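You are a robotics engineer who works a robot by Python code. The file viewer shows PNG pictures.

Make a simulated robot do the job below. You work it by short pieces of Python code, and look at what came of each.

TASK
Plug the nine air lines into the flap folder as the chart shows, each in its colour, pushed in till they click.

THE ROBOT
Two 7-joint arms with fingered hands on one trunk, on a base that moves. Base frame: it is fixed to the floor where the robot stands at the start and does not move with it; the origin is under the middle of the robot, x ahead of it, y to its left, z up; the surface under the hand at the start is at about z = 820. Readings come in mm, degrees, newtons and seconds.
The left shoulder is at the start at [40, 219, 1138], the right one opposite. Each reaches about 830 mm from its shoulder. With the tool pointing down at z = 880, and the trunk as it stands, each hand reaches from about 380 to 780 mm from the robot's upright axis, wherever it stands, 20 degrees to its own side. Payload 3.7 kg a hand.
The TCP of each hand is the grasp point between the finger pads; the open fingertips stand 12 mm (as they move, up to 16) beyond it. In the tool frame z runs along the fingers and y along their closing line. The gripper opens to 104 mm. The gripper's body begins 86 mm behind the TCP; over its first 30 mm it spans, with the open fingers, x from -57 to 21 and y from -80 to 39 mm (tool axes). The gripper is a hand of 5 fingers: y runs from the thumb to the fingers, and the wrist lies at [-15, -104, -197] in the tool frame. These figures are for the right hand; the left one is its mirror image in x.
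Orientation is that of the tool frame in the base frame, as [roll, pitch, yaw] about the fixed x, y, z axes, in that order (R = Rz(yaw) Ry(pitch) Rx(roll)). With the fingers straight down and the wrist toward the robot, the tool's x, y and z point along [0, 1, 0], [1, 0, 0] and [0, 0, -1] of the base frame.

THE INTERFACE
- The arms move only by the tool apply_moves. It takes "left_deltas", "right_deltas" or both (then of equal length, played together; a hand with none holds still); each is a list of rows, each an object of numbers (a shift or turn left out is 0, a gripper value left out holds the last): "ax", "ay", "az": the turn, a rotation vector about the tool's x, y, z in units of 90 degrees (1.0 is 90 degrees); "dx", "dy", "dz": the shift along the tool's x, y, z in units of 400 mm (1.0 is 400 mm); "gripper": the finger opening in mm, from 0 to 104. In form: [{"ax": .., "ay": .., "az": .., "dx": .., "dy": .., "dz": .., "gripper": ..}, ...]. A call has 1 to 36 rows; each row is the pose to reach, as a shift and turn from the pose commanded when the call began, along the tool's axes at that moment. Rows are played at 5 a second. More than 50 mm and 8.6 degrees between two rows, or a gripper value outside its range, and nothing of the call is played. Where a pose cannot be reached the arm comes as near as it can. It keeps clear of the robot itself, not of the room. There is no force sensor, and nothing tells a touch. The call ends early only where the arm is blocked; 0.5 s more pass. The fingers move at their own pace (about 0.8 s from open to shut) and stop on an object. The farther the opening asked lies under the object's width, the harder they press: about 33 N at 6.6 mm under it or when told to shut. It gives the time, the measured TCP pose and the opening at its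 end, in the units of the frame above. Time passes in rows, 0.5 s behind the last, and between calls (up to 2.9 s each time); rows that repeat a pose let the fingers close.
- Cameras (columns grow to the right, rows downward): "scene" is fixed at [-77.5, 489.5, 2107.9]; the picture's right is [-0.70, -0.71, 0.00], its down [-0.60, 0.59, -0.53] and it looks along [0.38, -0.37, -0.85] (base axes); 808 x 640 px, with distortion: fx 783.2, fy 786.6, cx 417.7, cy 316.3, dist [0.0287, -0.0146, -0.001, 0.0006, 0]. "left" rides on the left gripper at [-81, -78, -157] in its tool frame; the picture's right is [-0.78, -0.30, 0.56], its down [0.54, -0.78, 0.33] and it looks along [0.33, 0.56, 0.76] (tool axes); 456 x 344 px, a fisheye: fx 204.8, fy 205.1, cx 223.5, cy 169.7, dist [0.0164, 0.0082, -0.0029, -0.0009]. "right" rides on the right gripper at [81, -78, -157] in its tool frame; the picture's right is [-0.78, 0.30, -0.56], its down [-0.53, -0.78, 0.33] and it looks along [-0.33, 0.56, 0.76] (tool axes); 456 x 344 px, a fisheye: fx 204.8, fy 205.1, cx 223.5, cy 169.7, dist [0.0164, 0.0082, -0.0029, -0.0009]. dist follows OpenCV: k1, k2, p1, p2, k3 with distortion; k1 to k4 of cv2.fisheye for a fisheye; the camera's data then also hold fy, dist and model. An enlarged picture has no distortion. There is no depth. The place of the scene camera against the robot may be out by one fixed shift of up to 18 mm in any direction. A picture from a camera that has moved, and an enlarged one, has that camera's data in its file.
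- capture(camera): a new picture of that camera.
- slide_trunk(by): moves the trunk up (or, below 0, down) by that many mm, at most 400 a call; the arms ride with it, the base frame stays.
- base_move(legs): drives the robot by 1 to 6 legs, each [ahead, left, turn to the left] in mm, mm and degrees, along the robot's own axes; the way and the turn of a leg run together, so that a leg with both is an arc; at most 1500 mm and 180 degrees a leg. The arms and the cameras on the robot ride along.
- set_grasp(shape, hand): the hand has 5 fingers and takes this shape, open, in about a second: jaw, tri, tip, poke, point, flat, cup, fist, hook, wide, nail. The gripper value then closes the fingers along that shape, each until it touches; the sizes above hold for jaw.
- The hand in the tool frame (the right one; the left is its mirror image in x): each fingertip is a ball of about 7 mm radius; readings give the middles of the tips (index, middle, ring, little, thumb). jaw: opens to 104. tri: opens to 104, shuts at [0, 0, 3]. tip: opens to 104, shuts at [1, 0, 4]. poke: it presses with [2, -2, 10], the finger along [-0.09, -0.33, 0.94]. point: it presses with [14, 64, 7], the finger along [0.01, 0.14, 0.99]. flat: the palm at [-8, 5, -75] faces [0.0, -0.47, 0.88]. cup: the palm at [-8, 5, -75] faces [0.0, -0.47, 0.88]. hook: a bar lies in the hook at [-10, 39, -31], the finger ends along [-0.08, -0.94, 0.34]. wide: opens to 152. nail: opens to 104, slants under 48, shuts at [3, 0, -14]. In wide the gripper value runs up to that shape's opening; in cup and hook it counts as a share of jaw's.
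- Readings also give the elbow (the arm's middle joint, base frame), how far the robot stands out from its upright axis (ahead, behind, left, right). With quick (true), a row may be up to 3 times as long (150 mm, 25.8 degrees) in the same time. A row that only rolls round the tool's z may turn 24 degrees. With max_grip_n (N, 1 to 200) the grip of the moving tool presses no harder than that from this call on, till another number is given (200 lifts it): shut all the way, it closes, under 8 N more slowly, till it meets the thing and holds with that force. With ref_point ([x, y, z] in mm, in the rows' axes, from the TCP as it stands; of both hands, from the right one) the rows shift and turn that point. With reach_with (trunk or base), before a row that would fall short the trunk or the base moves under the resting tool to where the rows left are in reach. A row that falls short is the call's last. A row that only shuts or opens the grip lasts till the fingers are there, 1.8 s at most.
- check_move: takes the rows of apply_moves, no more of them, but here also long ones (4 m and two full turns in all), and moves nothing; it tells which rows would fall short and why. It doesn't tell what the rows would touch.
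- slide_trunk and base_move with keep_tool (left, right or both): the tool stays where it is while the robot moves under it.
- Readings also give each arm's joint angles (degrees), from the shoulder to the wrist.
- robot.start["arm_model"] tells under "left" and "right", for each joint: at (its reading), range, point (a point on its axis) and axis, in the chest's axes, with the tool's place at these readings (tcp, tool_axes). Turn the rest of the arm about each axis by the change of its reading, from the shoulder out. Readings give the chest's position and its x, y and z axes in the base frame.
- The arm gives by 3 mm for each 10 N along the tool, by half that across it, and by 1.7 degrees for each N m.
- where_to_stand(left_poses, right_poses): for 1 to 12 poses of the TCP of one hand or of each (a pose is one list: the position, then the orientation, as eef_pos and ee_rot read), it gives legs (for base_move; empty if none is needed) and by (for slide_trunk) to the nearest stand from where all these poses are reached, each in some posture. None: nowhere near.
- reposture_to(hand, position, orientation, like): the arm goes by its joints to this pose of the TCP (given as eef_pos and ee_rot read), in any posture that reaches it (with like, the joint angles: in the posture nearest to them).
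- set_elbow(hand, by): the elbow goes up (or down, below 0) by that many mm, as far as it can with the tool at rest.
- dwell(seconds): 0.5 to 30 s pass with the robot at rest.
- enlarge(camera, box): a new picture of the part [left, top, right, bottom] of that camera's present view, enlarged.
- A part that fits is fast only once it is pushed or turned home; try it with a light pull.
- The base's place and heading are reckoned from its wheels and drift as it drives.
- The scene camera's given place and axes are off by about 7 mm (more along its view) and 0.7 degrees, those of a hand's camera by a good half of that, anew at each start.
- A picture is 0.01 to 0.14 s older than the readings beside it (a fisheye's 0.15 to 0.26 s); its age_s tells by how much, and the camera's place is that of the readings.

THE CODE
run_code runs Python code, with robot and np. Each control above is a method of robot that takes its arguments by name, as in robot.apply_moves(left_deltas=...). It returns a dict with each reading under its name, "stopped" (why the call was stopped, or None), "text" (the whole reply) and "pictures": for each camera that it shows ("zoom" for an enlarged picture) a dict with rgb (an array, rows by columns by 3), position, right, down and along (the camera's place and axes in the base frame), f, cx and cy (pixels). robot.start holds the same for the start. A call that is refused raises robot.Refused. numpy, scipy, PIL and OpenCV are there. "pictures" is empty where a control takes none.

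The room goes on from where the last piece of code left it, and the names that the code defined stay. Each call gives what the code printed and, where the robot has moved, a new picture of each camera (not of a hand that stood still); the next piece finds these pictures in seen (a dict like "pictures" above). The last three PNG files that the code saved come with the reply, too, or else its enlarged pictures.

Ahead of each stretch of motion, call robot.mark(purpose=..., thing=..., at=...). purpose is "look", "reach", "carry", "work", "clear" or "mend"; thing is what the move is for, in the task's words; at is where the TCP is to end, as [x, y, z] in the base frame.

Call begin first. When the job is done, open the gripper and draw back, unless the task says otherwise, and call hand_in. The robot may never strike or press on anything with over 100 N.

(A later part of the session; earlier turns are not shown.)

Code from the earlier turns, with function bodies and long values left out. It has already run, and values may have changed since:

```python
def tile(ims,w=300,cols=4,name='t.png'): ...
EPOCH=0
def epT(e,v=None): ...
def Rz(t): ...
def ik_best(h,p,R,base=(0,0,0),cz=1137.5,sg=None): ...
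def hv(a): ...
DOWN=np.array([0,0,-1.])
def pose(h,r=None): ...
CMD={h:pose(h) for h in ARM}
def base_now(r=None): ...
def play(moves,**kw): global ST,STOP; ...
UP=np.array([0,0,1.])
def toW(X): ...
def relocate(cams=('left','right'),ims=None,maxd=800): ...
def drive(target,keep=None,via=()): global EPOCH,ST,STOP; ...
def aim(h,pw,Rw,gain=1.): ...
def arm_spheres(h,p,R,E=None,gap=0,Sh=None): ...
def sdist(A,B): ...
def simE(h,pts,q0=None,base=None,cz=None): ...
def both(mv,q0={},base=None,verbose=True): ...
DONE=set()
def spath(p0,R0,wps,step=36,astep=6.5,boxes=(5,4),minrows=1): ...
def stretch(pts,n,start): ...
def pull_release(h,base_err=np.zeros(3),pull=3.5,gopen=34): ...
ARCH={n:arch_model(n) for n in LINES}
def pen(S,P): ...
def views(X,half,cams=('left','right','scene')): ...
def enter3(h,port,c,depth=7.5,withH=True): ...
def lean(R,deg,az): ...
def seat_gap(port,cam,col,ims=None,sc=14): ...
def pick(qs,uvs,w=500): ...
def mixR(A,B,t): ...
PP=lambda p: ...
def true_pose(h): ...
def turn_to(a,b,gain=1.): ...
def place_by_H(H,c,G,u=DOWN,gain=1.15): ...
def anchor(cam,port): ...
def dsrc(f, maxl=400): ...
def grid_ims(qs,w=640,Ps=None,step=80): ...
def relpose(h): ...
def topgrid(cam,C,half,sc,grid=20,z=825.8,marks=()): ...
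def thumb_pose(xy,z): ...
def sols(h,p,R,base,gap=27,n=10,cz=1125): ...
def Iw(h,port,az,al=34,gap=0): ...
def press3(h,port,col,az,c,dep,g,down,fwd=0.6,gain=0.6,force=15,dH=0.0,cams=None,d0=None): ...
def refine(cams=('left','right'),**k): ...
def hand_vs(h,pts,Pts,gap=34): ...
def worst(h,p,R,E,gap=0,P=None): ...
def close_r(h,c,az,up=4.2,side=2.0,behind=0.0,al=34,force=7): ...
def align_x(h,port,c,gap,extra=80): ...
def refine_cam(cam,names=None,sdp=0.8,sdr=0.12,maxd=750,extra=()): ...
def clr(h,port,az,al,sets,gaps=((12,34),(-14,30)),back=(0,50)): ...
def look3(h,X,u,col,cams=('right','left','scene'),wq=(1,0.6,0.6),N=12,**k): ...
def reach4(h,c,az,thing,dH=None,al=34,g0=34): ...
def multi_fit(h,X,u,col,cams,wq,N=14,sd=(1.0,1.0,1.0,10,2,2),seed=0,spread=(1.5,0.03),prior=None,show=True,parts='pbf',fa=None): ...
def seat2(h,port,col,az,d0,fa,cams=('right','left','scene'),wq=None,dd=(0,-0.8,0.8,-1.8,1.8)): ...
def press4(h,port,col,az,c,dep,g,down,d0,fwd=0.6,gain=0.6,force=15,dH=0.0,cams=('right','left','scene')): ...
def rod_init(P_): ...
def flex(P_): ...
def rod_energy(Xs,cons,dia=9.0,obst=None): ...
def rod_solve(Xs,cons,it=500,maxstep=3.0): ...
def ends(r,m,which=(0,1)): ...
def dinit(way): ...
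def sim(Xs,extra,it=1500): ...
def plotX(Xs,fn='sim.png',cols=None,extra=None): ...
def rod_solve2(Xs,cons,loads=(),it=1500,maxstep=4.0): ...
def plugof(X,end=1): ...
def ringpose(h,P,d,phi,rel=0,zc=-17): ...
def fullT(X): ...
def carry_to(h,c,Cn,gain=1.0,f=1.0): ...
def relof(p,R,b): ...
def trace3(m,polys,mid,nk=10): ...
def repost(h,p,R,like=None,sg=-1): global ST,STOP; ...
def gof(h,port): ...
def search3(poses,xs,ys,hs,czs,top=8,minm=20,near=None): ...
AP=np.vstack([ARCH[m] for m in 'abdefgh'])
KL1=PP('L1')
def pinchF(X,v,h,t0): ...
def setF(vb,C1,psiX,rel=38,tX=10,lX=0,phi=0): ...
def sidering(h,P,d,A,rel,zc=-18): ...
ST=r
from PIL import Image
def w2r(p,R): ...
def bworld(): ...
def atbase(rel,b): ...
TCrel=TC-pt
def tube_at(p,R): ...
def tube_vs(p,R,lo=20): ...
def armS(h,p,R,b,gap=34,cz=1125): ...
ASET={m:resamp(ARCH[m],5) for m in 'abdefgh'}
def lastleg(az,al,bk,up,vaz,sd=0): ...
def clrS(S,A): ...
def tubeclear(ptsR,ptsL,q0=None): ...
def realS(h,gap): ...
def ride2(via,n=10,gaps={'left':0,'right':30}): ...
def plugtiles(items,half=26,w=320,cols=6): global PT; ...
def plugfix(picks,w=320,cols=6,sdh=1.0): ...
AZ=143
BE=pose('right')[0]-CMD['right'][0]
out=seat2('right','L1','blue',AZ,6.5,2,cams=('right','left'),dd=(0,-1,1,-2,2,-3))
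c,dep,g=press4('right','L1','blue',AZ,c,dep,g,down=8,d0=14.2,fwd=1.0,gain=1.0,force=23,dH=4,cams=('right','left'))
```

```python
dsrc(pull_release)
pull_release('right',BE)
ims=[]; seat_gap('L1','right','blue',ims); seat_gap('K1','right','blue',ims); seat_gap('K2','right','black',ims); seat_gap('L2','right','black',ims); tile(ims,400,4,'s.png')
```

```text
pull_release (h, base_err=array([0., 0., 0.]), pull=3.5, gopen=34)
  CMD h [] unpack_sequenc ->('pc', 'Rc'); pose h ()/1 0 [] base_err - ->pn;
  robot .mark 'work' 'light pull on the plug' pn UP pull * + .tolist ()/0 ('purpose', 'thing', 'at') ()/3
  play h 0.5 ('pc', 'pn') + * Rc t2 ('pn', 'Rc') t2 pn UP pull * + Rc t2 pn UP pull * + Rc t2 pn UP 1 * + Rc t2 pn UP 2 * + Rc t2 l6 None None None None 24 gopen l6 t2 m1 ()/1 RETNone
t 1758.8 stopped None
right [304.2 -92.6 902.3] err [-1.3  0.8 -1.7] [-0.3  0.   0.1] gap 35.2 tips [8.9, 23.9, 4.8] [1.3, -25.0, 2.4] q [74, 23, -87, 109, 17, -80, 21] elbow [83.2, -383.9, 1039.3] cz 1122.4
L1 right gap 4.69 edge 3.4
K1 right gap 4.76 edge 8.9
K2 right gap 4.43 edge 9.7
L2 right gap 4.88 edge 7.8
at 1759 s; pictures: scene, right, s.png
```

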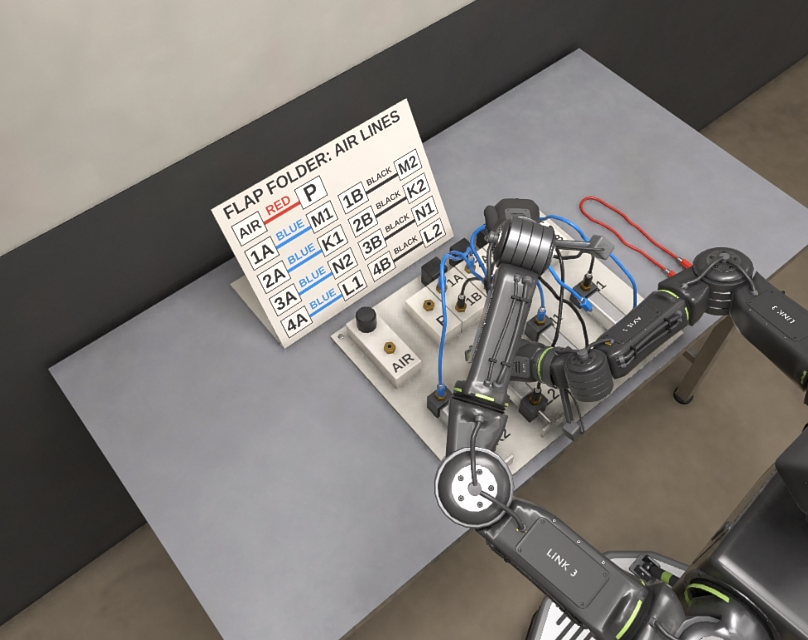

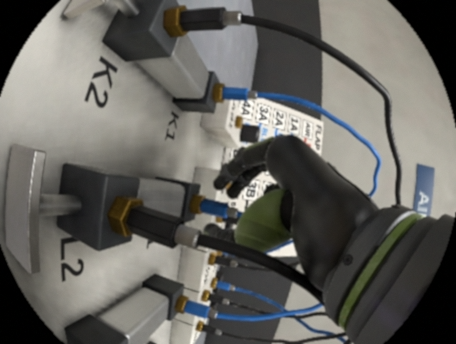

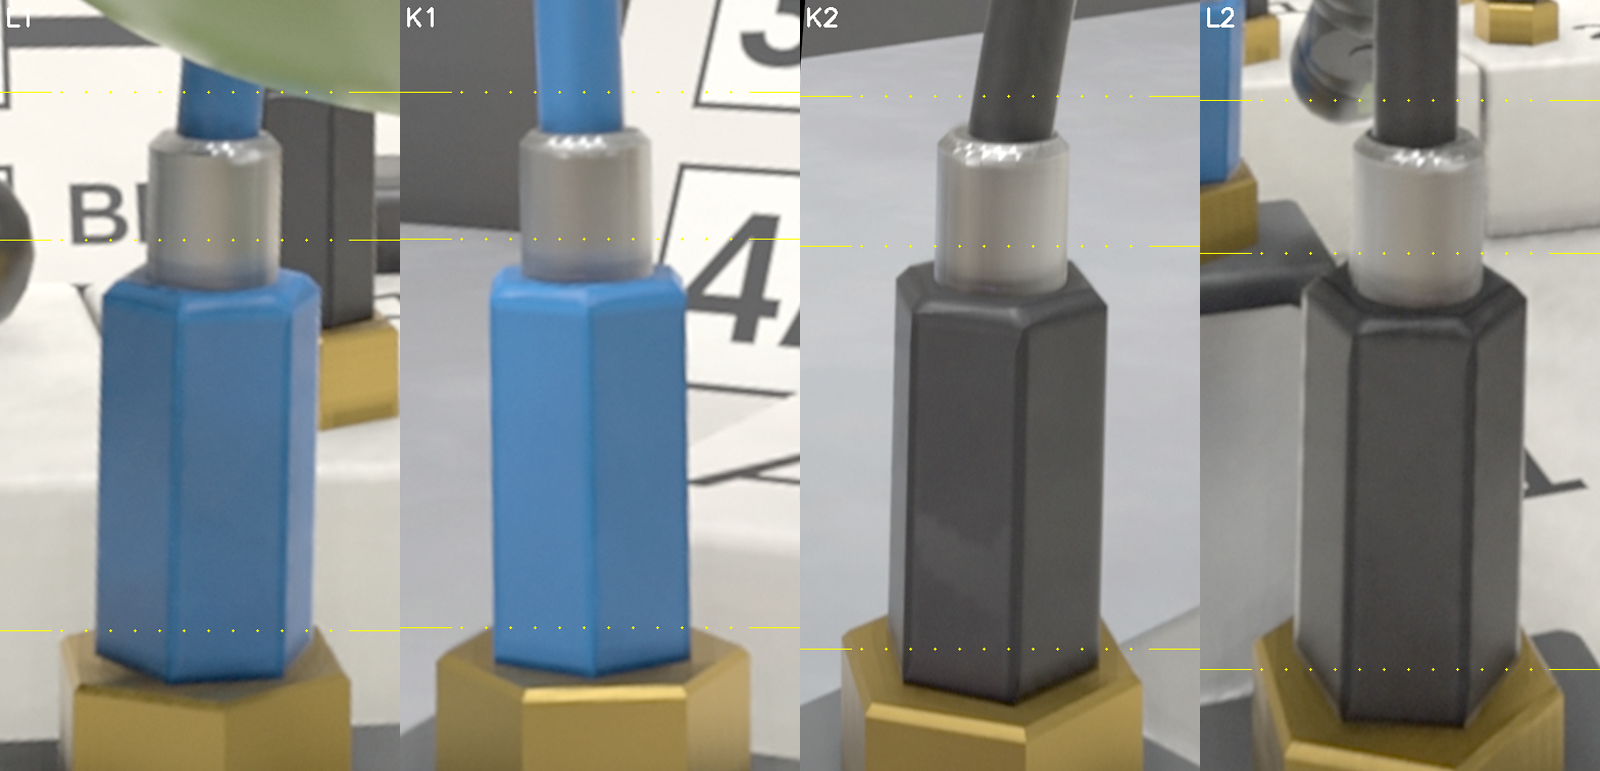

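```python
DONE.add('L1'); 
if 'c' not in ARCH: ARCH['c']=np.array([[0,0,0.]])
dsrc(search3); dsrc(lean); dsrc(place_by_H)
for m in 'agh':
    A=ARCH[m]; print(m,A[::4].round().astype(int).tolist())
pt=true_pose('left')[0]; print(pt)
QS=views(pt+np.array([-20,-30,-70.]),170)
Image.fromarray(grid_ims(QS,Ps=[ARCH[m] for m in 'abdefgh'])).save('t.png')
```

```text
search3 (poses, xs, ys, hs, czs, top=8, minm=20, near=None)
  l0 ->out;
  xs get_iter for_iter ->x;
  ys get_iter for_iter ->y;
  x 55 0.087 y * + bool(>) pop_jump_if_tr np .hypot x LEG_L 0 [] - y LEG_L 1 [] - ()/2 315 bool(<) pop_jump_if_tr np .hypot x 100 - y 810 + ()/2 325 bool(<) pop_jump_if_fa jump_backward
  hs get_iter for_iter ->hd;
  czs get_iter for_iter ->cz;
  l0 ->ms; l0 ->cl;
  poses get_iter for_iter unpack_sequenc ->h; ->p; ->R;
  ik_best h p R ('x', 'y') hd t3 cz -1 ('sg',) ()/6 unpack_sequenc ->m; ->Q_; ->E_;
  m minm bool(<) pop_jump_if_fa jump_forward
  ms .append round m ()/1 ()/1 cl .append round pen arm_spheres h p R E_ 20 ()/5 22 None binary_slice AP ()/2 .max ()/0 neg ()/1 ()/1 jump_backward
  end_for
  len ms ()/1 len poses ()/1 bool(==) pop_jump_if_tr jump_backward out .append min min ms ()/1 35 ()/2 min min cl ()/1 55 ()/2 + near to_bool pop_jump_if_fa 0.015 np .hypot ('x', 'near') 0 [] - ('y', 'near') 1 [] - ()/2 * jump_forward 0 - ('x', 'y') ('hd', 'cz') t4 ('ms', 'cl') t4 ()/1 jump_backward
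  end_for jump_backward
  end_for jump_backward
  end_for jump_backward
  end_for
  out .sort <code> make_function ('key',) ()/1
  out None top binary_slice get_iter for_iter ->o; print '  ' o 1 None binary_slice ()/2 jump_backward end_for
  out RET
lean (R, deg, az)
  Rot .from_rotvec np .cross UP hv az ()/1 ()/2 np .radians deg ()/1 * ()/1 .as_matrix ()/0 R @ RET
place_by_H (H, c, G, u=array([ 0.,  0., -1.]), gain=1.15)
  true_pose H ()/1 unpack_sequenc ->('pt', 'Rt'); turn_to c 1 [] ('u', 'gain') ()/3 ->Q; turn_to c 1 [] u 1.0 0.3 gain 1 - * + ()/3 ->Q1; aim ('H', 'G') ('Q1', 'pt') c 0 [] - @ + ('Q', 'Rt') @ ()/3 RET
a [[481, -200, 884], [482, -199, 923], [485, -175, 954], [461, -157, 980], [447, -137, 1012], [437, -109, 1038], [436, -87, 1071], [427, -58, 1095], [401, -29, 1096], [372, -8, 1078], [352, 11, 1050], [344, 22, 1012], [338, 29, 973], [334, 32, 934]]
g [[476, -271, 884], [477, -272, 910], [473, -265, 949], [458, -262, 985], [430, -262, 1013], [401, -262, 1042], [376, -256, 1072], [349, -248, 1100], [313, -255, 1100], [287, -271, 1073], [265, -279, 1041], [235, -292, 1019], [206, -310, 999], [202, -313, 960], [194, -315, 921], [190, -315, 914]]
h [[421, -266, 884], [421, -268, 915], [420, -278, 952], [385, -270, 969], [373, -247, 990], [390, -230, 1021], [375, -221, 1056], [351, -203, 1083], [323, -182, 1097], [297, -204, 1080], [290, -236, 1058], [297, -269, 1037], [295, -296, 1008], [291, -312, 972], [294, -317, 932], [300, -325, 894]]
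[ 328.35143453 -120.74252456 1147.34500898]
at 1759 s; pictures: t.png
```

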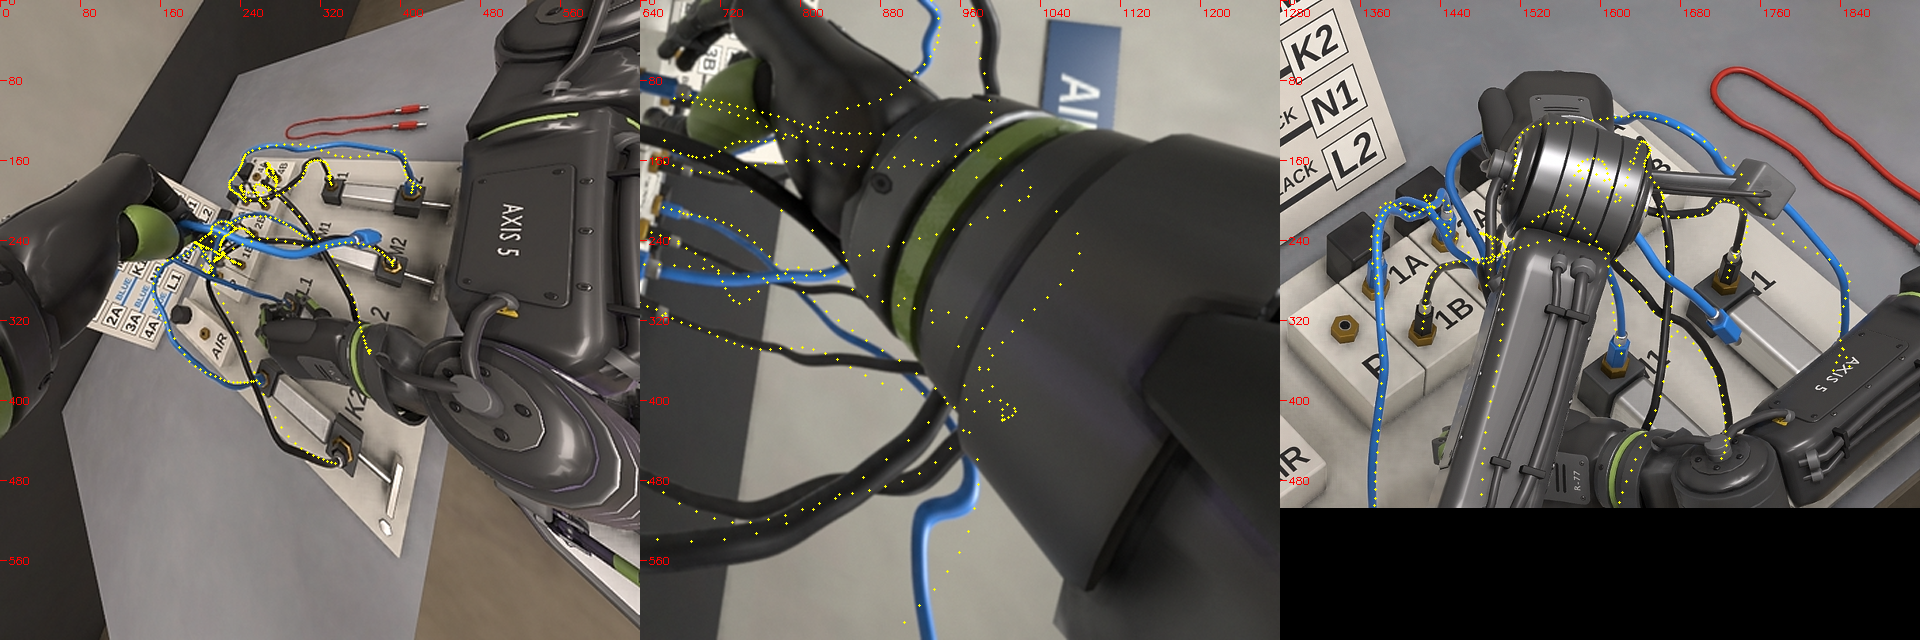

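```python
cs=pick(QS,[(367,236),None,(1725,326)],w=640)
cS=multi_fit('left',cs,np.array([-0.4,-0.42,-0.81]),'blue',('left','scene'),[1,0.6],N=10,spread=(2,0.15))
ptL,RtL=true_pose('left'); print(cS[0]-ptL,cS[1],np.degrees(np.arctan2(RtL[1,1],RtL[0,1])))
def Hplug(c,ptL,RtL,G,dpsi,f=1.0,rel_tilt=None):
    Q0=Rz(np.radians(dpsi)); u=Q0@c[1]; Q=turn_to(u,DOWN,f)@Q0
    return G+Q@(ptL-c[0]),Q@RtL
K4=PP('4A')
for dpsi in (60,75,90,105):
    p,R=Hplug(cS,ptL,RtL,K4+UP*50,dpsi,0.9); S=arm_spheres('left',p,R,None,0)
    print(dpsi,p.round(),R[:,2].round(2),{k:round(-pen(S,ASET[k]).max()) for k in 'dgh'},'ring',(p-28*R[:,2]).round(),'to L1',np.linalg.norm(p-28*R[:,2]-KL1).round())
    for az in (230,250,270,290):
        _,p_,R_=Iw('right','4A',az,al=36,gap=0); S2=arm_spheres('right',p_,R_,None,30); print('   ',az,round(sdist(S,S2)[0]),end='')
    print()
for az in (220,230,250,270,290): print(az,clr('right','4A',az,36,{k:ASET[k] for k in 'dgh'}))
```

```text
picked [ 219.4 -172.2 1064.5] [0.6 0.6]
1.232 [ 220.1 -169.8 1066.3] [-0.263 -0.437 -0.86 ] 11
1.231 [ 220.1 -169.8 1066.3] [-0.263 -0.437 -0.86 ] 11
1.231 [ 220.2 -169.8 1066.3] [-0.264 -0.437 -0.86 ] 11
1.23 [ 220.2 -169.8 1066.2] [-0.264 -0.436 -0.86 ] 12
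[-108.20783939  -49.07340581  -81.02571432] [-0.26297771 -0.43698251 -0.86016801] -47.16815341695914
60 [ 504. -267. 1051.] [-0.08  0.44 -0.89] {'d': 119, 'g': 60, 'h': 104} ring [ 506. -280. 1076.] to L1 330.0
    230 77    250 87    270 96    290 94
75 [ 484. -261. 1051.] [-0.19  0.41 -0.89] {'d': 104, 'g': 46, 'h': 84} ring [ 489. -272. 1076.] to L1 316.0
    230 78    250 78    270 91    290 96
90 [ 462. -260. 1051.] [-0.29  0.34 -0.89] {'d': 85, 'g': 32, 'h': 66} ring [ 470. -269. 1076.] to L1 304.0
    230 83    250 76    270 81    290 95
105 [ 440. -264. 1051.] [-0.37  0.26 -0.89] {'d': 66, 'g': 19, 'h': 54} ring [ 451. -272. 1076.] to L1 297.0
    230 77    250 83    270 76    290 84
220 {'d': (-8, -10), 'g': (42, 48), 'h': (33, 30)}
230 {'d': (-13, -6), 'g': (45, 52), 'h': (42, 39)}
250 {'d': (-8, 2), 'g': (53, 61), 'h': (51, 52)}
270 {'d': (8, 16), 'g': (55, 64), 'h': (59, 60)}
290 {'d': (19, 27), 'g': (47, 55), 'h': (67, 68)}
at 1759 s; pictures: t.png
```

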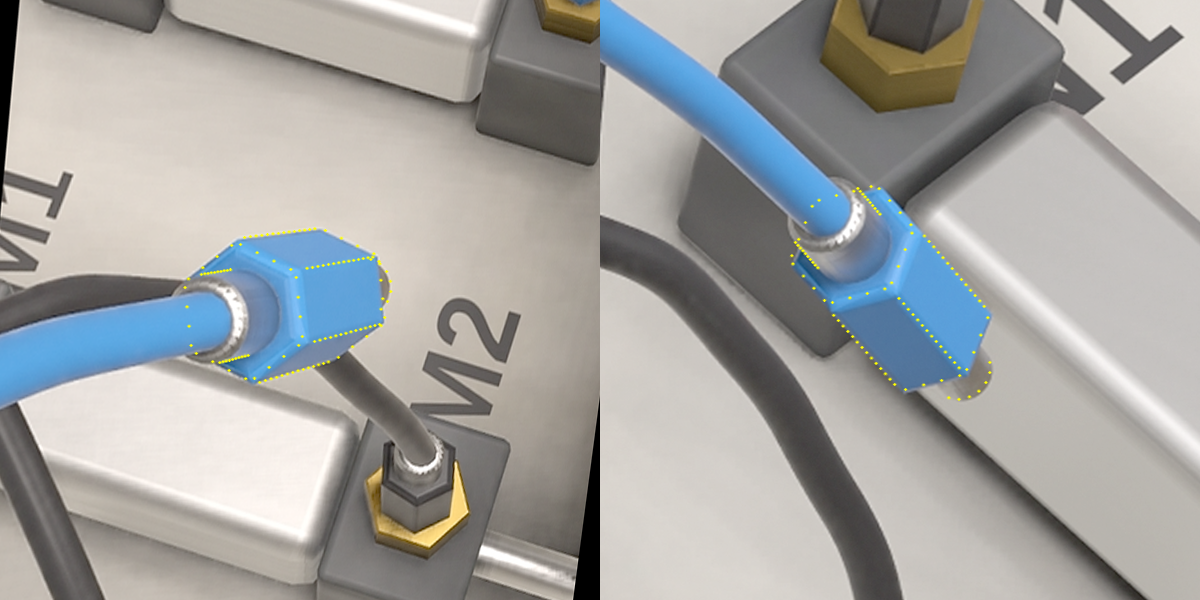

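```python
pH,RH=Hplug(cS,ptL,RtL,K4+UP*50,90,0.9)
for az in (272,285):
    _,p_,R_=Iw('right','4A',az,al=36,gap=-14); _,p2,R2=Iw('right','4A',az,al=36,gap=25)
    print(az); o=search3([('right',p_,R_),('right',p2-55*R2[:,2],R2),('left',pH,RH),('left',pH-UP*35,RH)],range(-200,41,40),range(-620,-250,45),range(-30,46,15),(1125,),top=8,minm=15,near=(-235,-51))
```

```text
272
   ((0, -485, 15, 1125), [26, 29, 21, 23], [63, 133, 108, 86])
   ((-40, -485, 15, 1125), [20, 23, 21, 23], [63, 133, 108, 86])
   ((0, -440, 15, 1125), [25, 26, 19, 20], [63, 133, 108, 86])
   ((-40, -440, 15, 1125), [19, 21, 17, 18], [63, 133, 108, 81])
   ((0, -440, 0, 1125), [17, 19, 17, 17], [63, 133, 108, 86])
   ((0, -395, 0, 1125), [16, 17, 18, 18], [63, 133, 108, 86])
   ((0, -485, 0, 1125), [16, 20, 16, 18], [63, 133, 108, 86])
285
at 1759 s; pictures: none, as the robot has not moved
```

```python
for az,dpsi in ((272,75),(272,90),(265,90),(280,90)):
    pH,RH=Hplug(cS,ptL,RtL,K4+UP*50,dpsi,0.9)
    _,p_,R_=Iw('right','4A',az,al=38,gap=-14); _,p2,R2=Iw('right','4A',az,al=38,gap=25)
    print(az,dpsi); o=search3([('right',p_,R_),('right',p2-45*R2[:,2],R2),('left',pH,RH),('left',pH-UP*35,RH)],(-100,-60,-20,5),(-560,-525,-490,-455),(10,20,30,40),(1125,1190),top=4,minm=18)
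```

```text
272 75
   ((5, -490, 20, 1125), [31, 30, 26, 27], [62, 122, 114, 84])
   ((-20, -490, 20, 1125), [27, 29, 25, 25], [62, 122, 105, 80])
   ((5, -490, 20, 1190), [25, 29, 27, 26], [62, 122, 115, 92])
   ((5, -455, 10, 1125), [25, 26, 25, 25], [62, 122, 115, 89])
272 90
   ((5, -490, 20, 1125), [31, 30, 22, 22], [62, 122, 108, 86])
   ((5, -490, 20, 1190), [25, 29, 22, 22], [62, 122, 108, 86])
   ((-20, -490, 20, 1190), [21, 26, 21, 21], [62, 122, 108, 86])
   ((-20, -490, 10, 1125), [21, 23, 20, 21], [62, 122, 108, 86])
265 90
   ((5, -490, 20, 1125), [35, 36, 22, 22], [57, 116, 108, 86])
   ((5, -490, 20, 1190), [32, 36, 22, 22], [57, 116, 108, 86])
   ((-60, -525, 20, 1190), [21, 28, 22, 22], [57, 116, 108, 86])
   ((-20, -490, 10, 1190), [23, 28, 21, 22], [57, 116, 108, 86])
280 90
   ((5, -490, 20, 1125), [22, 24, 22, 22], [67, 129, 108, 86])
   ((-20, -490, 20, 1125), [18, 20, 20, 20], [67, 129, 108, 86])
at 1759 s; pictures: none, as the robot has not moved
```

```python
ptR,RtR=true_pose('right')
_,p_,RR=Iw('right','L1',148,al=40,gap=16)
W=[(ptR+22*hv(143)+16*UP,RtR),(p_+45*hv(148)+24*UP+4*hv(238),RR),(np.array([222,-40,975.]),RR)]
ptsR=spath(*CMD['right'],[aim('right',*w) for w in W],step=20,astep=4)
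pH1=np.array([338,-122,1196.]); RH1=Rz(np.radians(24))@RtL
ptsL=stretch(spath(*CMD['left'],[aim('left',pH1,RH1)],step=14,astep=4),len(ptsR),CMD['left'])
both({'left':ptsL,'right':ptsR})
O=simE('right',ptsR); Re,t_=epT(EPOCH)
for i in range(len(ptsR)):
    S=arm_spheres('right',toW(ptsR[i][0]),Re@ptsR[i][1],toW(O[i][1]),32); print({k:np.round(clrS(S,ASET[k])).astype(int).tolist() for k in 'bd'},end='')
print()
for b in ((-235,-51,0),(-312,-51,0),(-312,-200,0),(-312,-400,0),(-160,-445,10),(-10,-485,20)):
    m,Q,E=ik_best('left',pH1,RH1,np.array(b,float),1123,sg=-1); print(b,round(m),Q.round(),E.round())
```

```text
left 14 rows; min margin 24 end 24 jump 3 q [107, 1, -65, 63, 66, -84, 36] elbow [  92.  158. 1225.]
right 14 rows; min margin 17 end 17 jump 3 q [80, 17, -83, 124, 25, -98, 21] elbow [  96. -345. 1073.]
  arms gap 123 at row 0 spheres [5, 21] end 135
{'b': [133, 34], 'd': [8, -6]}{'b': [136, 33], 'd': [8, -3]}{'b': [140, 29], 'd': [8, -1]}{'b': [148, 23], 'd': [8, 0]}{'b': [156, 16], 'd': [10, 1]}{'b': [162, 5], 'd': [21, 1]}{'b': [171, 3], 'd': [35, 6]}{'b': [187, 4], 'd': [39, 7]}{'b': [203, -8], 'd': [37, 10]}{'b': [217, -4], 'd': [34, 14]}{'b': [226, 4], 'd': [34, 14]}{'b': [232, 5], 'd': [34, 15]}{'b': [235, 5], 'd': [34, 17]}{'b': [236, 5], 'd': [34, 17]}
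(-235, -51, 0) 29 [122.   6. -91.  65.  89. -70.  41.] [  76.  184. 1290.]
(-312, -51, 0) 16 [117.  -7. -89.  31.  92. -68.  19.] [   7.  110. 1264.]
(-312, -200, 0) 42 [118.  19. -92.  55.  96. -67.  17.] [   0.  103. 1267.]
(-312, -400, 0) 40 [112.  37. -79.  52.  94. -75.  -6.] [ -27.   -5. 1228.]
(-160, -445, 10) 44 [126.  51. -96.  83. 109. -69.   2.] [ -25.   40. 1249.]
(-10, -485, 20) 40 [125.  62. -86. 100. 112. -75.   3.] [  -9.   37. 1220.]
at 1759 s; pictures: none, as the robot has not moved
```

```python
W=[(ptR+22*hv(143)+16*UP,RtR),(p_+45*hv(148)+16*UP+2*hv(238),RR),(np.array([250,-50,958.]),RR),(np.array([222,-45,968.]),RR)]
ptsR=spath(*CMD['right'],[aim('right',*w) for w in W],step=20,astep=4)
ptsL=stretch(spath(*CMD['left'],[aim('left',pH1,RH1)],step=14,astep=4),len(ptsR),CMD['left'])
O=simE('right',ptsR)
for i in range(len(ptsR)):
    S=arm_spheres('right',toW(ptsR[i][0]),Re@ptsR[i][1],toW(O[i][1]),30); print({k:np.round(clrS(S,ASET[k])).astype(int).tolist()[1] for k in 'bd'},end='')
robot.mark(purpose='clear',thing='blue plug in L1',at=ptsR[-1][0].tolist())
play({'left':(ptsL,0),'right':(ptsR,30)},max_grip_n=200)
def ride3(via,hs=('right',),n=8,gaps={'left':0,'right':30},b=None):
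    b0=np.array(ST['robot x, y, heading'],float); b=bworld() if b is None else np.array(b,float)
    S0={h:realS(h,gaps[h]) for h in hs}
    def mv(X,bb): return (X-np.r_[b0[:2],0])@Rz(np.radians(bb[2]-b0[2])).T+np.r_[bb[:2],0]
    for g in via:
        o={}
        for t in np.linspace(0,1,n):
            bb=b+(np.array(g,float)-b)*t
            for h,S in S0.items():
                S2=S.copy(); S2[:,:3]=mv(S[:,:3],bb); o.setdefault(h,[]).append(round(-pen(S2,AP).max()))
        print(g,o); b=np.array(g,float)
ride3([(-318,-56,0),(-325,-400,0)])
```

```text
{'b': 34, 'd': -6}{'b': 33, 'd': -3}{'b': 29, 'd': -1}{'b': 24, 'd': 0}{'b': 18, 'd': 2}{'b': 6, 'd': 2}{'b': 2, 'd': 5}{'b': 7, 'd': 6}{'b': -6, 'd': 9}{'b': -5, 'd': 11}{'b': 2, 'd': 9}{'b': 7, 'd': 10}{'b': 9, 'd': 10}{'b': 10, 'd': 11}t 1762.1 stopped None
left [ 326.3 -132.5 1194.8] err [0.6 0.5 1. ] [ 0.3  0.1 -0.2] gap 0.0 tips [-5.4, -14.8, -3.7] [6.9, 10.2, -2.6] q [114, 6, -76, 66, 77, -78, 39] elbow [86.9, 174.0, 1253.8] cz 1122.8
right [213.  -52.3 971.7] err [1.1 2.  1. ] [ 0.   0.  -0.2] gap 30.2 tips [8.8, 22.0, 4.5] [0.2, -22.6, 3.1] q [80, 16, -84, 124, 24, -98, 23] elbow [99.6, -348.3, 1070.2] cz 1122.8
(-318, -56, 0) {'right': [11, 18, 24, 32, 42, 52, 61, 68]}
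(-325, -400, 0) {'right': [68, 51, 57, 51, 60, 48, 43, 56]}
at 1762 s; pictures: scene, right, left
```

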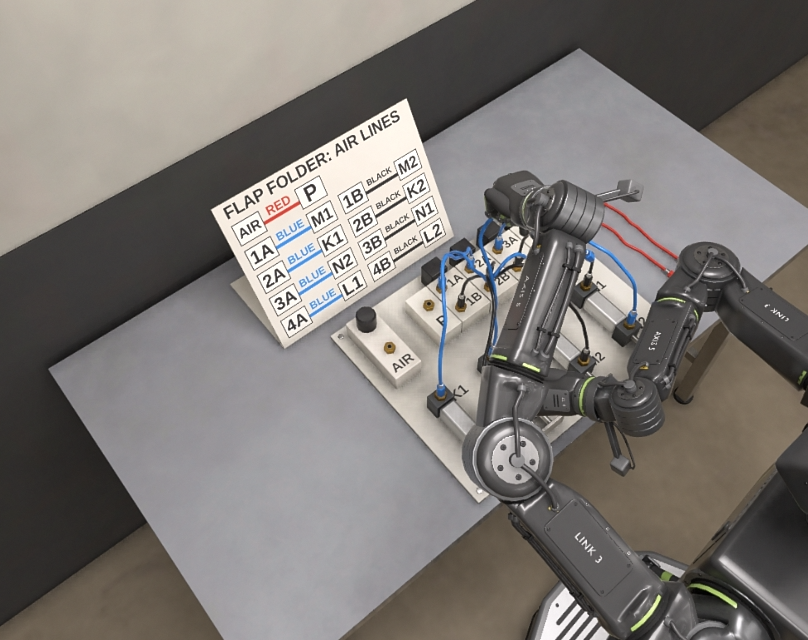

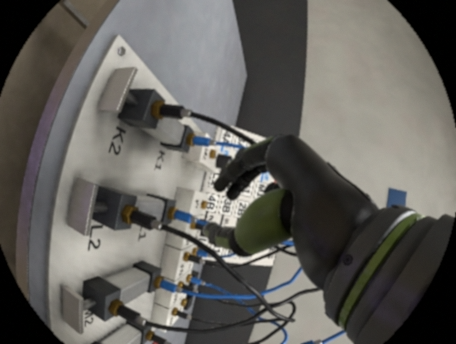

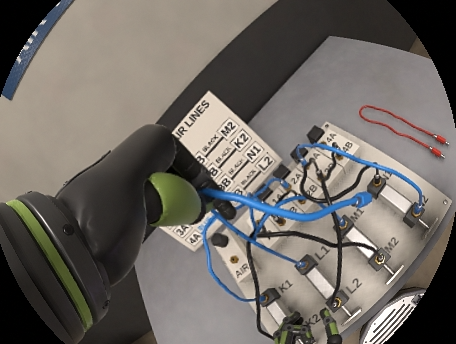

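```python
ride3([(-300,-62,0),(-312,-410,0)])
robot.mark(purpose='carry',thing='blue air line 4A-L1',at=CMD['left'][0].tolist())
drive((-312,-410,0),keep='left',via=[(-300,-62,0)])
ims=[]; relocate(ims=ims); print(bworld(),true_pose('left')[0],true_pose('right')[0],ST['left_joint angles'],ST['left_elbow'])
```

```text
(-300, -62, 0) {'right': [11, 16, 19, 25, 32, 39, 48, 52]}
(-312, -410, 0) {'right': [52, 34, 42, 35, 48, 31, 31, 53]}
legs [[-64.8, -10.4, -0.7], [-12.0, -348.0, 0.0]] now [-326.3 -421.1   -1. ] stopped None t 1771.6 [('left', [330.0, -136.0, 1194.0]), ('right', [134.0, -420.0, 971.0])]
drift [16.47 -2.72  0.88] n [('left', 7), ('right', 7)] rms 1.25
drift [16.73 -3.22  0.92] n [('left', 7), ('right', 7)] rms 1.23
[-309.57457929 -424.31962063   -0.0819161 ] [ 339.63913843 -128.05363111 1196.26494184] [ 148.66999765 -415.24291381  970.14404978] [108.4, 37.2, -68.5, 50.9, 87.2, -79.4, -7.8] [-28.5, -29.7, 1210.8]
at 1773 s; pictures: scene, right, left, 12514_zoom.png, 12515_zoom.png, 12516_zoom.png
```

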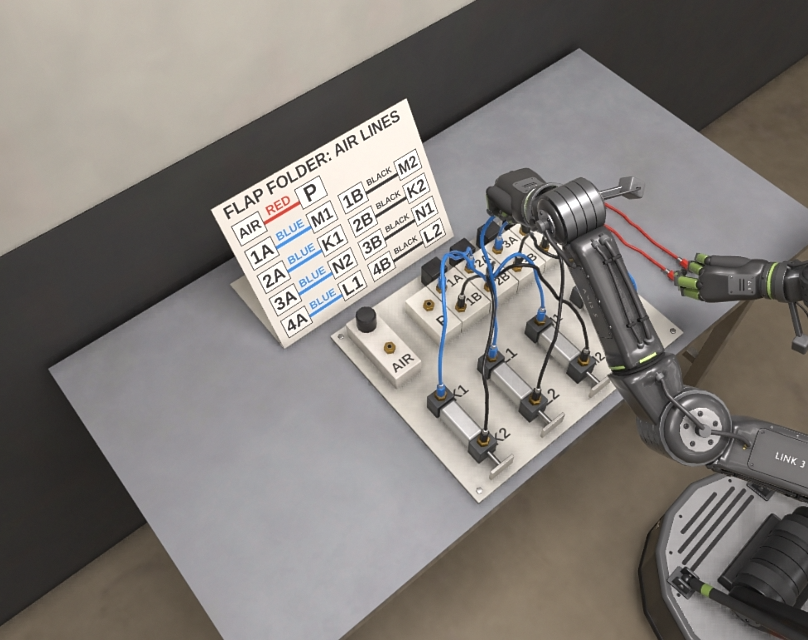

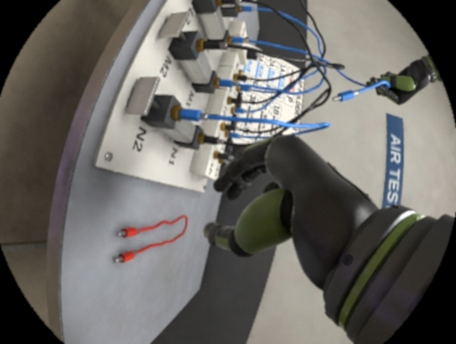

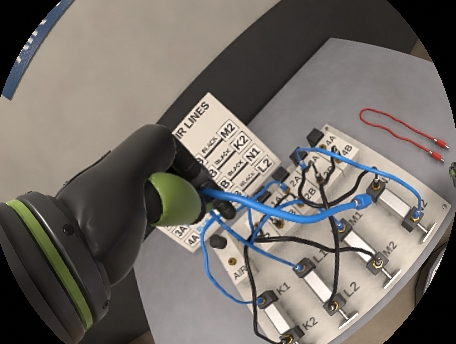

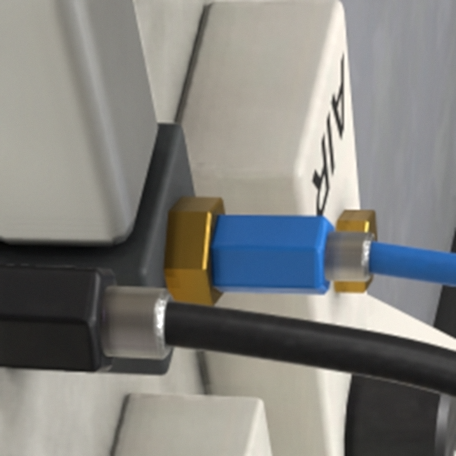

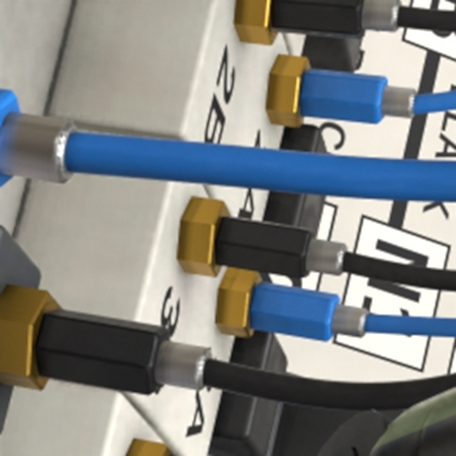

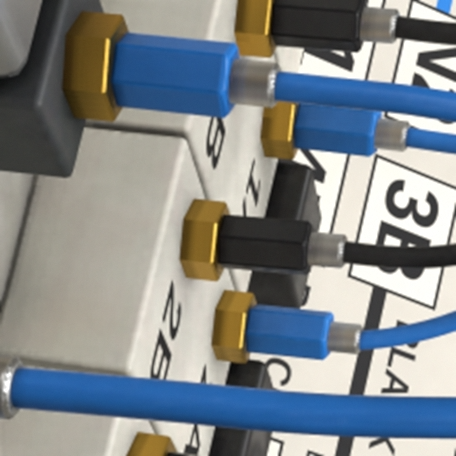

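```python
SB2=np.array([-10,-485,20.]); bw=bworld()
_,p_,RR=Iw('right','4A',272,al=38,gap=25); pRide=p_+115*hv(278)+35*UP; print(pRide)
tR=aim('right',*atbase(relof(pRide,RR,SB2),bw)); print(tR[0])
pc,Rc=CMD['right']; res=[]
for x1,y1,x2,y2,z,f1,f2 in [(x1,y1,x2,y2,z,f1,f2) for x1,y1 in ((200,-470),(230,-470),(170,-480)) for x2,y2 in ((240,-560),(270,-560),(220,-600)) for z in (945,975) for f1,f2 in ((0.25,0.65),(0.35,0.8))]:
    wps=[(np.array((x1,y1,z),float),mixR(Rc,tR[1],f1)),(np.array((x2,y2,z),float),mixR(Rc,tR[1],f2)),tR]
    pts=spath(pc,Rc,wps,step=30,astep=6.5); O=simE('right',pts)
    res.append((min(o[2] for o in O)-0.15*max(o[3] for o in O),round(min(o[2] for o in O)),round(max(o[3] for o in O)),(x1,y1,x2,y2,z,f1,f2),O[-1][0].round(),pts))
res.sort(key=lambda x:-x[0])
for r_ in res[:6]: print(r_[1:5])
print(ik_best('right',tR[0],tR[1],*base_now(),sg=-1))
```

```text
[ 484.94228617 -460.35604965  976.90126355]
[ 146.26884756 -575.59747654  977.65721378]
(19, 26, (230, -470, 270, -560, 975, 0.25, 0.65), array([  71.,   46.,  -61.,   78.,  134.,  -95., -144.]))
(19, 27, (230, -470, 240, -560, 975, 0.35, 0.8), array([  74.,   47.,  -66.,   78.,  137.,  -93., -146.]))
(19, 27, (230, -470, 220, -600, 975, 0.35, 0.8), array([  74.,   47.,  -66.,   78.,  137.,  -93., -146.]))
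(19, 28, (230, -470, 240, -560, 975, 0.25, 0.65), array([  77.,   48.,  -72.,   78.,  140.,  -91., -148.]))
(19, 28, (230, -470, 270, -560, 975, 0.35, 0.8), array([  74.,   47.,  -66.,   78.,  137.,  -93., -146.]))
(19, 28, (200, -470, 220, -600, 975, 0.35, 0.8), array([  74.,   47.,  -66.,   78.,  137.,  -93., -146.]))
(np.float64(23.844792433948214), array([  77.36904163,   47.88262692,  -71.80169678,   78.10060878,  140.15520757,  -91.05736635, -147.6133122 ]), array([ -70.81198645, -863.31814117, 1080.38393679]))
at 1773 s; pictures: none, as the robot has not moved
```

```python
pts=res[1][5]; both({'right':pts}); 
O=simE('right',pts); Re,t_=epT(EPOCH); print([round(-pen(arm_spheres('right',toW(p),Re@R,toW(o[1]),30),AP).max()) for (p,R),o in zip(pts,O)])
robot.mark(purpose='reach',thing='blue plug for 4A',at=tR[0].tolist())
play({'right':(pts,34)})
ride3([SB2],n=8)
b=bworld()
for t in np.linspace(0,1,5):
    bb=b+(SB2-b)*t; p,R=true_pose('left'); m,Q,E=ik_best('left',p,R,bb,1123,sg=-1); print(bb.round(),round(m),Q.round(),round(-pen(arm_spheres('left',p,R,E,0),AP).max()))
```

```text
right 24 rows; min margin 19 end 22 jump 27 q [74, 47, -66, 78, 137, -93, -146] elbow [ -70. -860. 1068.]
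  arms gap 299 at row 0 spheres [34, 23] end 480
[56, 55, 52, 50, 48, 51, 60, 72, 86, 102, 120, 140, 158, 175, 192, 208, 220, 226, 231, 236, 241, 243, 245, 246]
t 1777.8 stopped None
right [ 145.  -577.3  976.3] err [-1.3 -1.7 -1.4] [-0.  -0.  -0.2] gap 33.1 tips [9.2, 23.6, 3.6] [0.2, -24.4, 2.4] q [76, 48, -70, 80, 139, -91, -147] elbow [-76.1, -867.3, 1074.1] cz 1124.0
[ -10. -485.   20.] {'right': [247, 227, 216, 195, 172, 153, 137, 133]}
[-309. -424.   -0.] 38 [112.  37. -76.  50.  93. -77.  -8.] 63
[-235. -439.    5.] 46 [124.  45. -98.  69. 109. -68.  -2.] 63
[-160. -455.   10.] 44 [126.  50. -96.  82. 109. -69.   2.] 63
[ -85. -470.   15.] 43 [125.  56. -90.  93. 109. -72.   4.] 63
[ -10. -485.   20.] 41 [129.  61. -92. 101. 114. -72.   3.] 63
at 1778 s; pictures: scene, right
```

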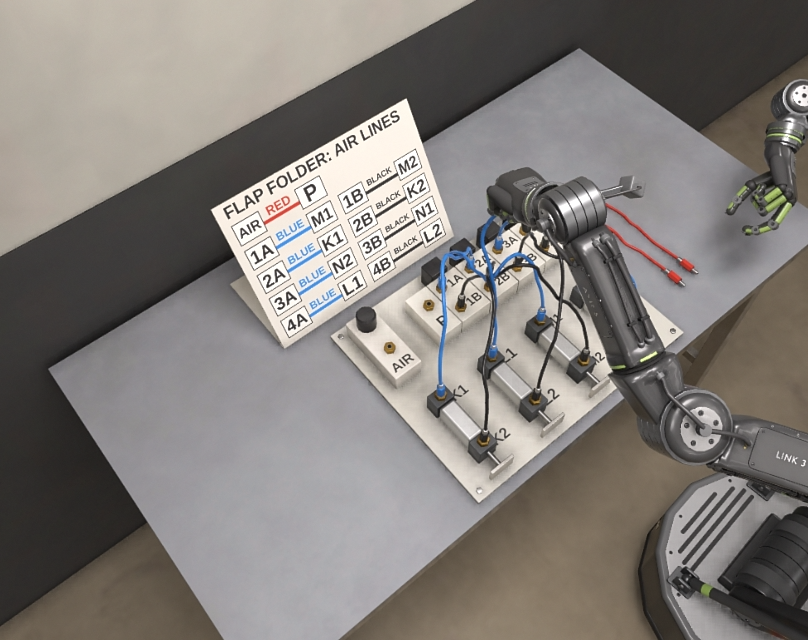

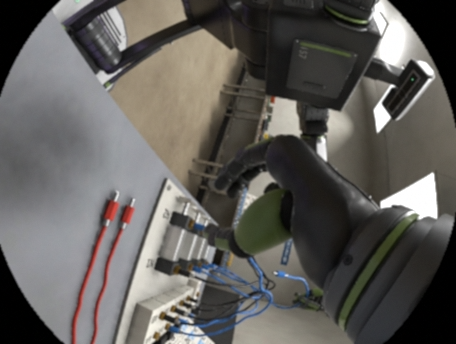

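```python
robot.mark(purpose='carry',thing='blue air line 4A-L1',at=CMD['left'][0].tolist())
STAND=tuple(SB2); drive(STAND,keep='left')
ims=[]; relocate(ims=ims); refine(('left','right')); print(bworld(),true_pose('left')[0],true_pose('right')[0],ST['left_joint angles'],ST['left_elbow'])
ptL,RtL=true_pose('left')
QS=views(ptL+np.array([0,-40,-100.]),190)
Image.fromarray(grid_ims(QS,Ps=[ARCH[m] for m in 'abdefgh'])).save('t.png')
```

```text
legs [[285.9, -112.2, 20.1]] now [ -26.7 -482.1   18.3] stopped None t 1784.7 [('left', [330.0, -138.0, 1195.0]), ('right', [468.0, -474.0, 976.0])]
drift [15.33  3.51  0.86] n [('left', 7), ('right', 7)] rms 2.27
left fix [ 0.73  0.12 -0.1  -0.07  0.    0.14] ['AIR', 'M2', 'L1', 'K2', '1B', 'K1', '4A'] worst 0.27
right fix [-0.84  6.18  0.93  0.02  0.    0.24] ['4A', '4B', '3A', '3B', 'N1', '2A', '2B'] worst 0.13
[ -11.36511655 -478.5855669    19.16081767] [ 339.97723983 -128.14692241 1196.69455884] [ 483.30002836 -459.88901415  978.17260369] [104.9, 57.8, -58.6, 101.4, 103.1, -85.4, 8.2] [24.3, 38.4, 1182.0]
at 1785 s; pictures: scene, right, t.png
```

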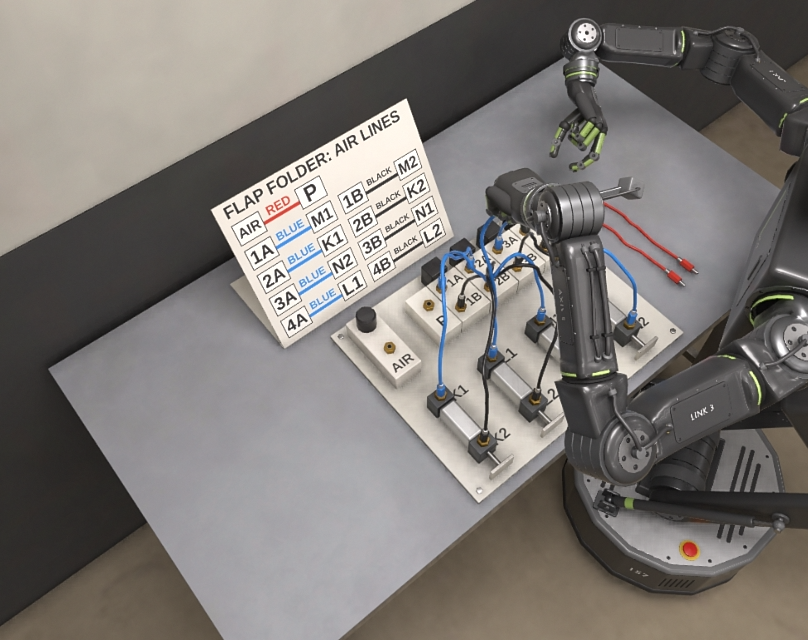

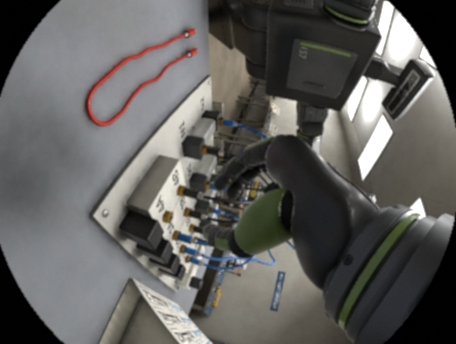

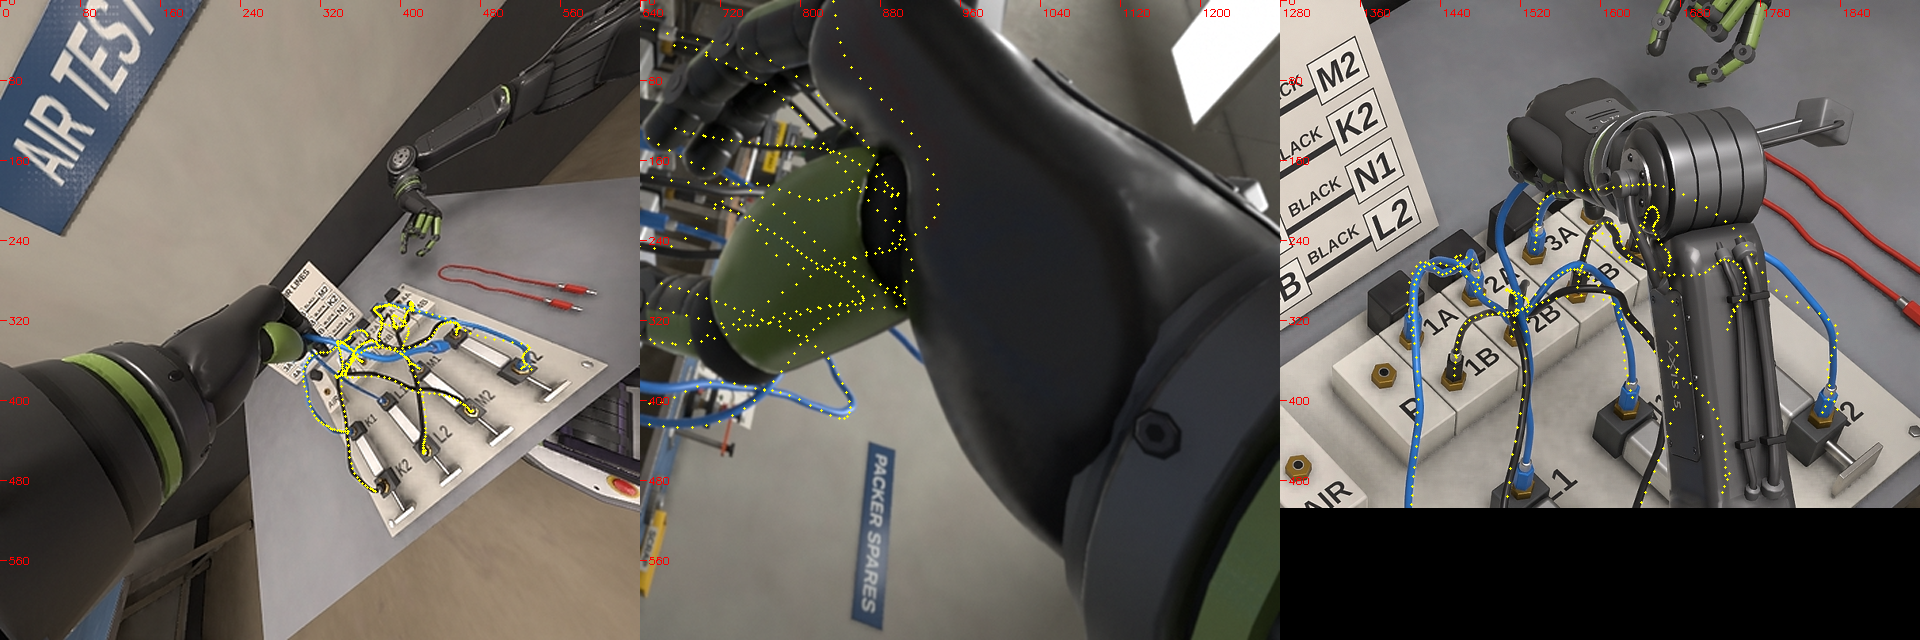

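```python
pt0,Rt0=np.array([328.35,-120.74,1147.35]),Rz(np.radians(-47.168-np.degrees(np.arctan2(RtL[1,1],RtL[0,1]))))@RtL
ihS=(Rt0.T@(cS[0]-pt0),Rt0.T@cS[1])
SHORT=np.vstack([(TCrel[:19]@Rz(np.radians(-5.15)).T)@Rt0,[ihS[0]+ihS[1]*k for k in (0,14,27)]])
def plugW(p,R): return (p+R@ihS[0],R@ihS[1])
cnow=plugW(ptL,RtL); print(cnow)
pH,RH=Hplug(cnow,ptL,RtL,K4+UP*62,66,0.9); print(pH,RH[:,2])
def yaw(R): return np.degrees(np.arctan2(R[1,1],R[0,1]))
R1=lean(Rz(np.radians(26))@RtL,-12,255); R2=Rz(np.radians(52))@RtL
WH=[(np.array([378,-138,1203.]),R1),(np.array([428,-182,1180.]),R2),(np.array([456,-235,1120.]),mixR(R2,RH,0.65)),(pH,RH)]
ptsW=spath(ptL,RtL,WH,step=16,astep=4)
for p,R in ptsW[::2]:
    T=p+SHORT@R.T; ring=p-28*R[:,2]; S=arm_spheres('left',p,R,None,0)
    print(p.round(),'tip',T[-1].round(),{k:round(np.linalg.norm(T[:,None]-ASET[k][None],axis=2).min()) for k in 'dgh'},'hand',{k:round(-pen(S,ASET[k]).max()) for k in 'efgh'},'L',round(np.linalg.norm(ring-KL1)))
ptsL=[aim('left',p,R) for p,R in ptsW]; both({'left':ptsL})
O=simE('left',ptsL); Re,t_=epT(EPOCH); print([round(-pen(arm_spheres('left',toW(p),Re@R,toW(o[1]),0)[22:],AP).max()) for (p,R),o in zip(ptsL,O)],[round(o[2]) for o in O])
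```

```text
(array([ 261.09166005, -216.98967585, 1115.66952145]), array([-0.06252527, -0.50619253, -0.86007395]))
[ 461.74046172 -259.74883777 1063.24610098] [-0.28653033  0.33613369 -0.89709222]
[ 340. -128. 1197.] tip [ 260. -231. 1093.] {'d': 49, 'g': 51, 'h': 41} hand {'e': 65, 'f': 63, 'g': 137, 'h': 100} L 343
[ 342. -128. 1198.] tip [ 264. -235. 1096.] {'d': 49, 'g': 46, 'h': 41} hand {'e': 66, 'f': 65, 'g': 138, 'h': 101} L 344
[ 348. -129. 1200.] tip [ 276. -244. 1102.] {'d': 50, 'g': 34, 'h': 44} hand {'e': 68, 'f': 69, 'g': 140, 'h': 103} L 347
[ 357. -131. 1202.] tip [ 297. -258. 1112.] {'d': 57, 'g': 19, 'h': 57} hand {'e': 71, 'f': 74, 'g': 139, 'h': 105} L 350
[ 368. -134. 1203.] tip [ 322. -272. 1121.] {'d': 73, 'g': 27, 'h': 79} hand {'e': 75, 'f': 80, 'g': 137, 'h': 107} L 352
[ 380. -139. 1203.] tip [ 350. -284. 1127.] {'d': 92, 'g': 44, 'h': 90} hand {'e': 80, 'f': 88, 'g': 136, 'h': 109} L 354
[ 393. -147. 1200.] tip [ 381. -290. 1116.] {'d': 94, 'g': 52, 'h': 90} hand {'e': 86, 'f': 96, 'g': 131, 'h': 108} L 355
[ 408. -160. 1194.] tip [ 414. -298. 1101.] {'d': 99, 'g': 63, 'h': 97} hand {'e': 93, 'f': 107, 'g': 124, 'h': 107} L 355
[ 422. -174. 1185.] tip [ 445. -306. 1084.] {'d': 109, 'g': 75, 'h': 108} hand {'e': 102, 'f': 119, 'g': 115, 'h': 106} L 354
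[ 435. -191. 1172.] tip [ 464. -313. 1062.] {'d': 111, 'g': 78, 'h': 115} hand {'e': 110, 'f': 132, 'g': 106, 'h': 104} L 352
[ 446. -212. 1151.] tip [ 472. -324. 1030.] {'d': 97, 'g': 74, 'h': 104} hand {'e': 115, 'f': 144, 'g': 93, 'h': 98} L 346
[ 454. -230. 1127.] tip [ 476. -333.  997.] {'d': 83, 'g': 74, 'h': 91} hand {'e': 119, 'f': 150, 'g': 81, 'h': 89} L 338
[ 459. -245. 1101.] tip [ 475. -339.  963.] {'d': 71, 'g': 75, 'h': 83} hand {'e': 122, 'f': 150, 'g': 65, 'h': 80} L 328
[ 461. -255. 1078.] tip [ 473. -342.  937.] {'d': 63, 'g': 74, 'h': 82} hand {'e': 124, 'f': 148, 'g': 51, 'h': 73} L 319
[ 462. -259. 1066.] tip [ 471. -343.  923.] {'d': 57, 'g': 73, 'h': 81} hand {'e': 124, 'f': 146, 'g': 43, 'h': 71} L 313
[ 462. -260. 1063.] tip [ 470. -344.  919.] {'d': 57, 'g': 72, 'h': 81} hand {'e': 125, 'f': 146, 'g': 41, 'h': 70} L 312
left 31 rows; min margin 20 end 20 jump 7 q [128, -3, -121, 75, 97, -94, 78] elbow [ 197. -212. 1309.]
  arms gap 95 at row 30 spheres [25, 19] end 95
[144, 144, 145, 146, 147, 147, 148, 148, 148, 147, 147, 148, 148, 148, 148, 148, 148, 148, 151, 153, 150, 145, 140, 137, 133, 127, 122, 118, 116, 115, 115] [31, 31, 30, 30, 30, 29, 28, 27, 26, 25, 26, 27, 26, 26, 25, 23, 25, 26, 26, 24, 26, 24, 25, 24, 23, 23, 21, 21, 20, 20, 20]
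at 1785 s; pictures: none, as the robot has not moved
```

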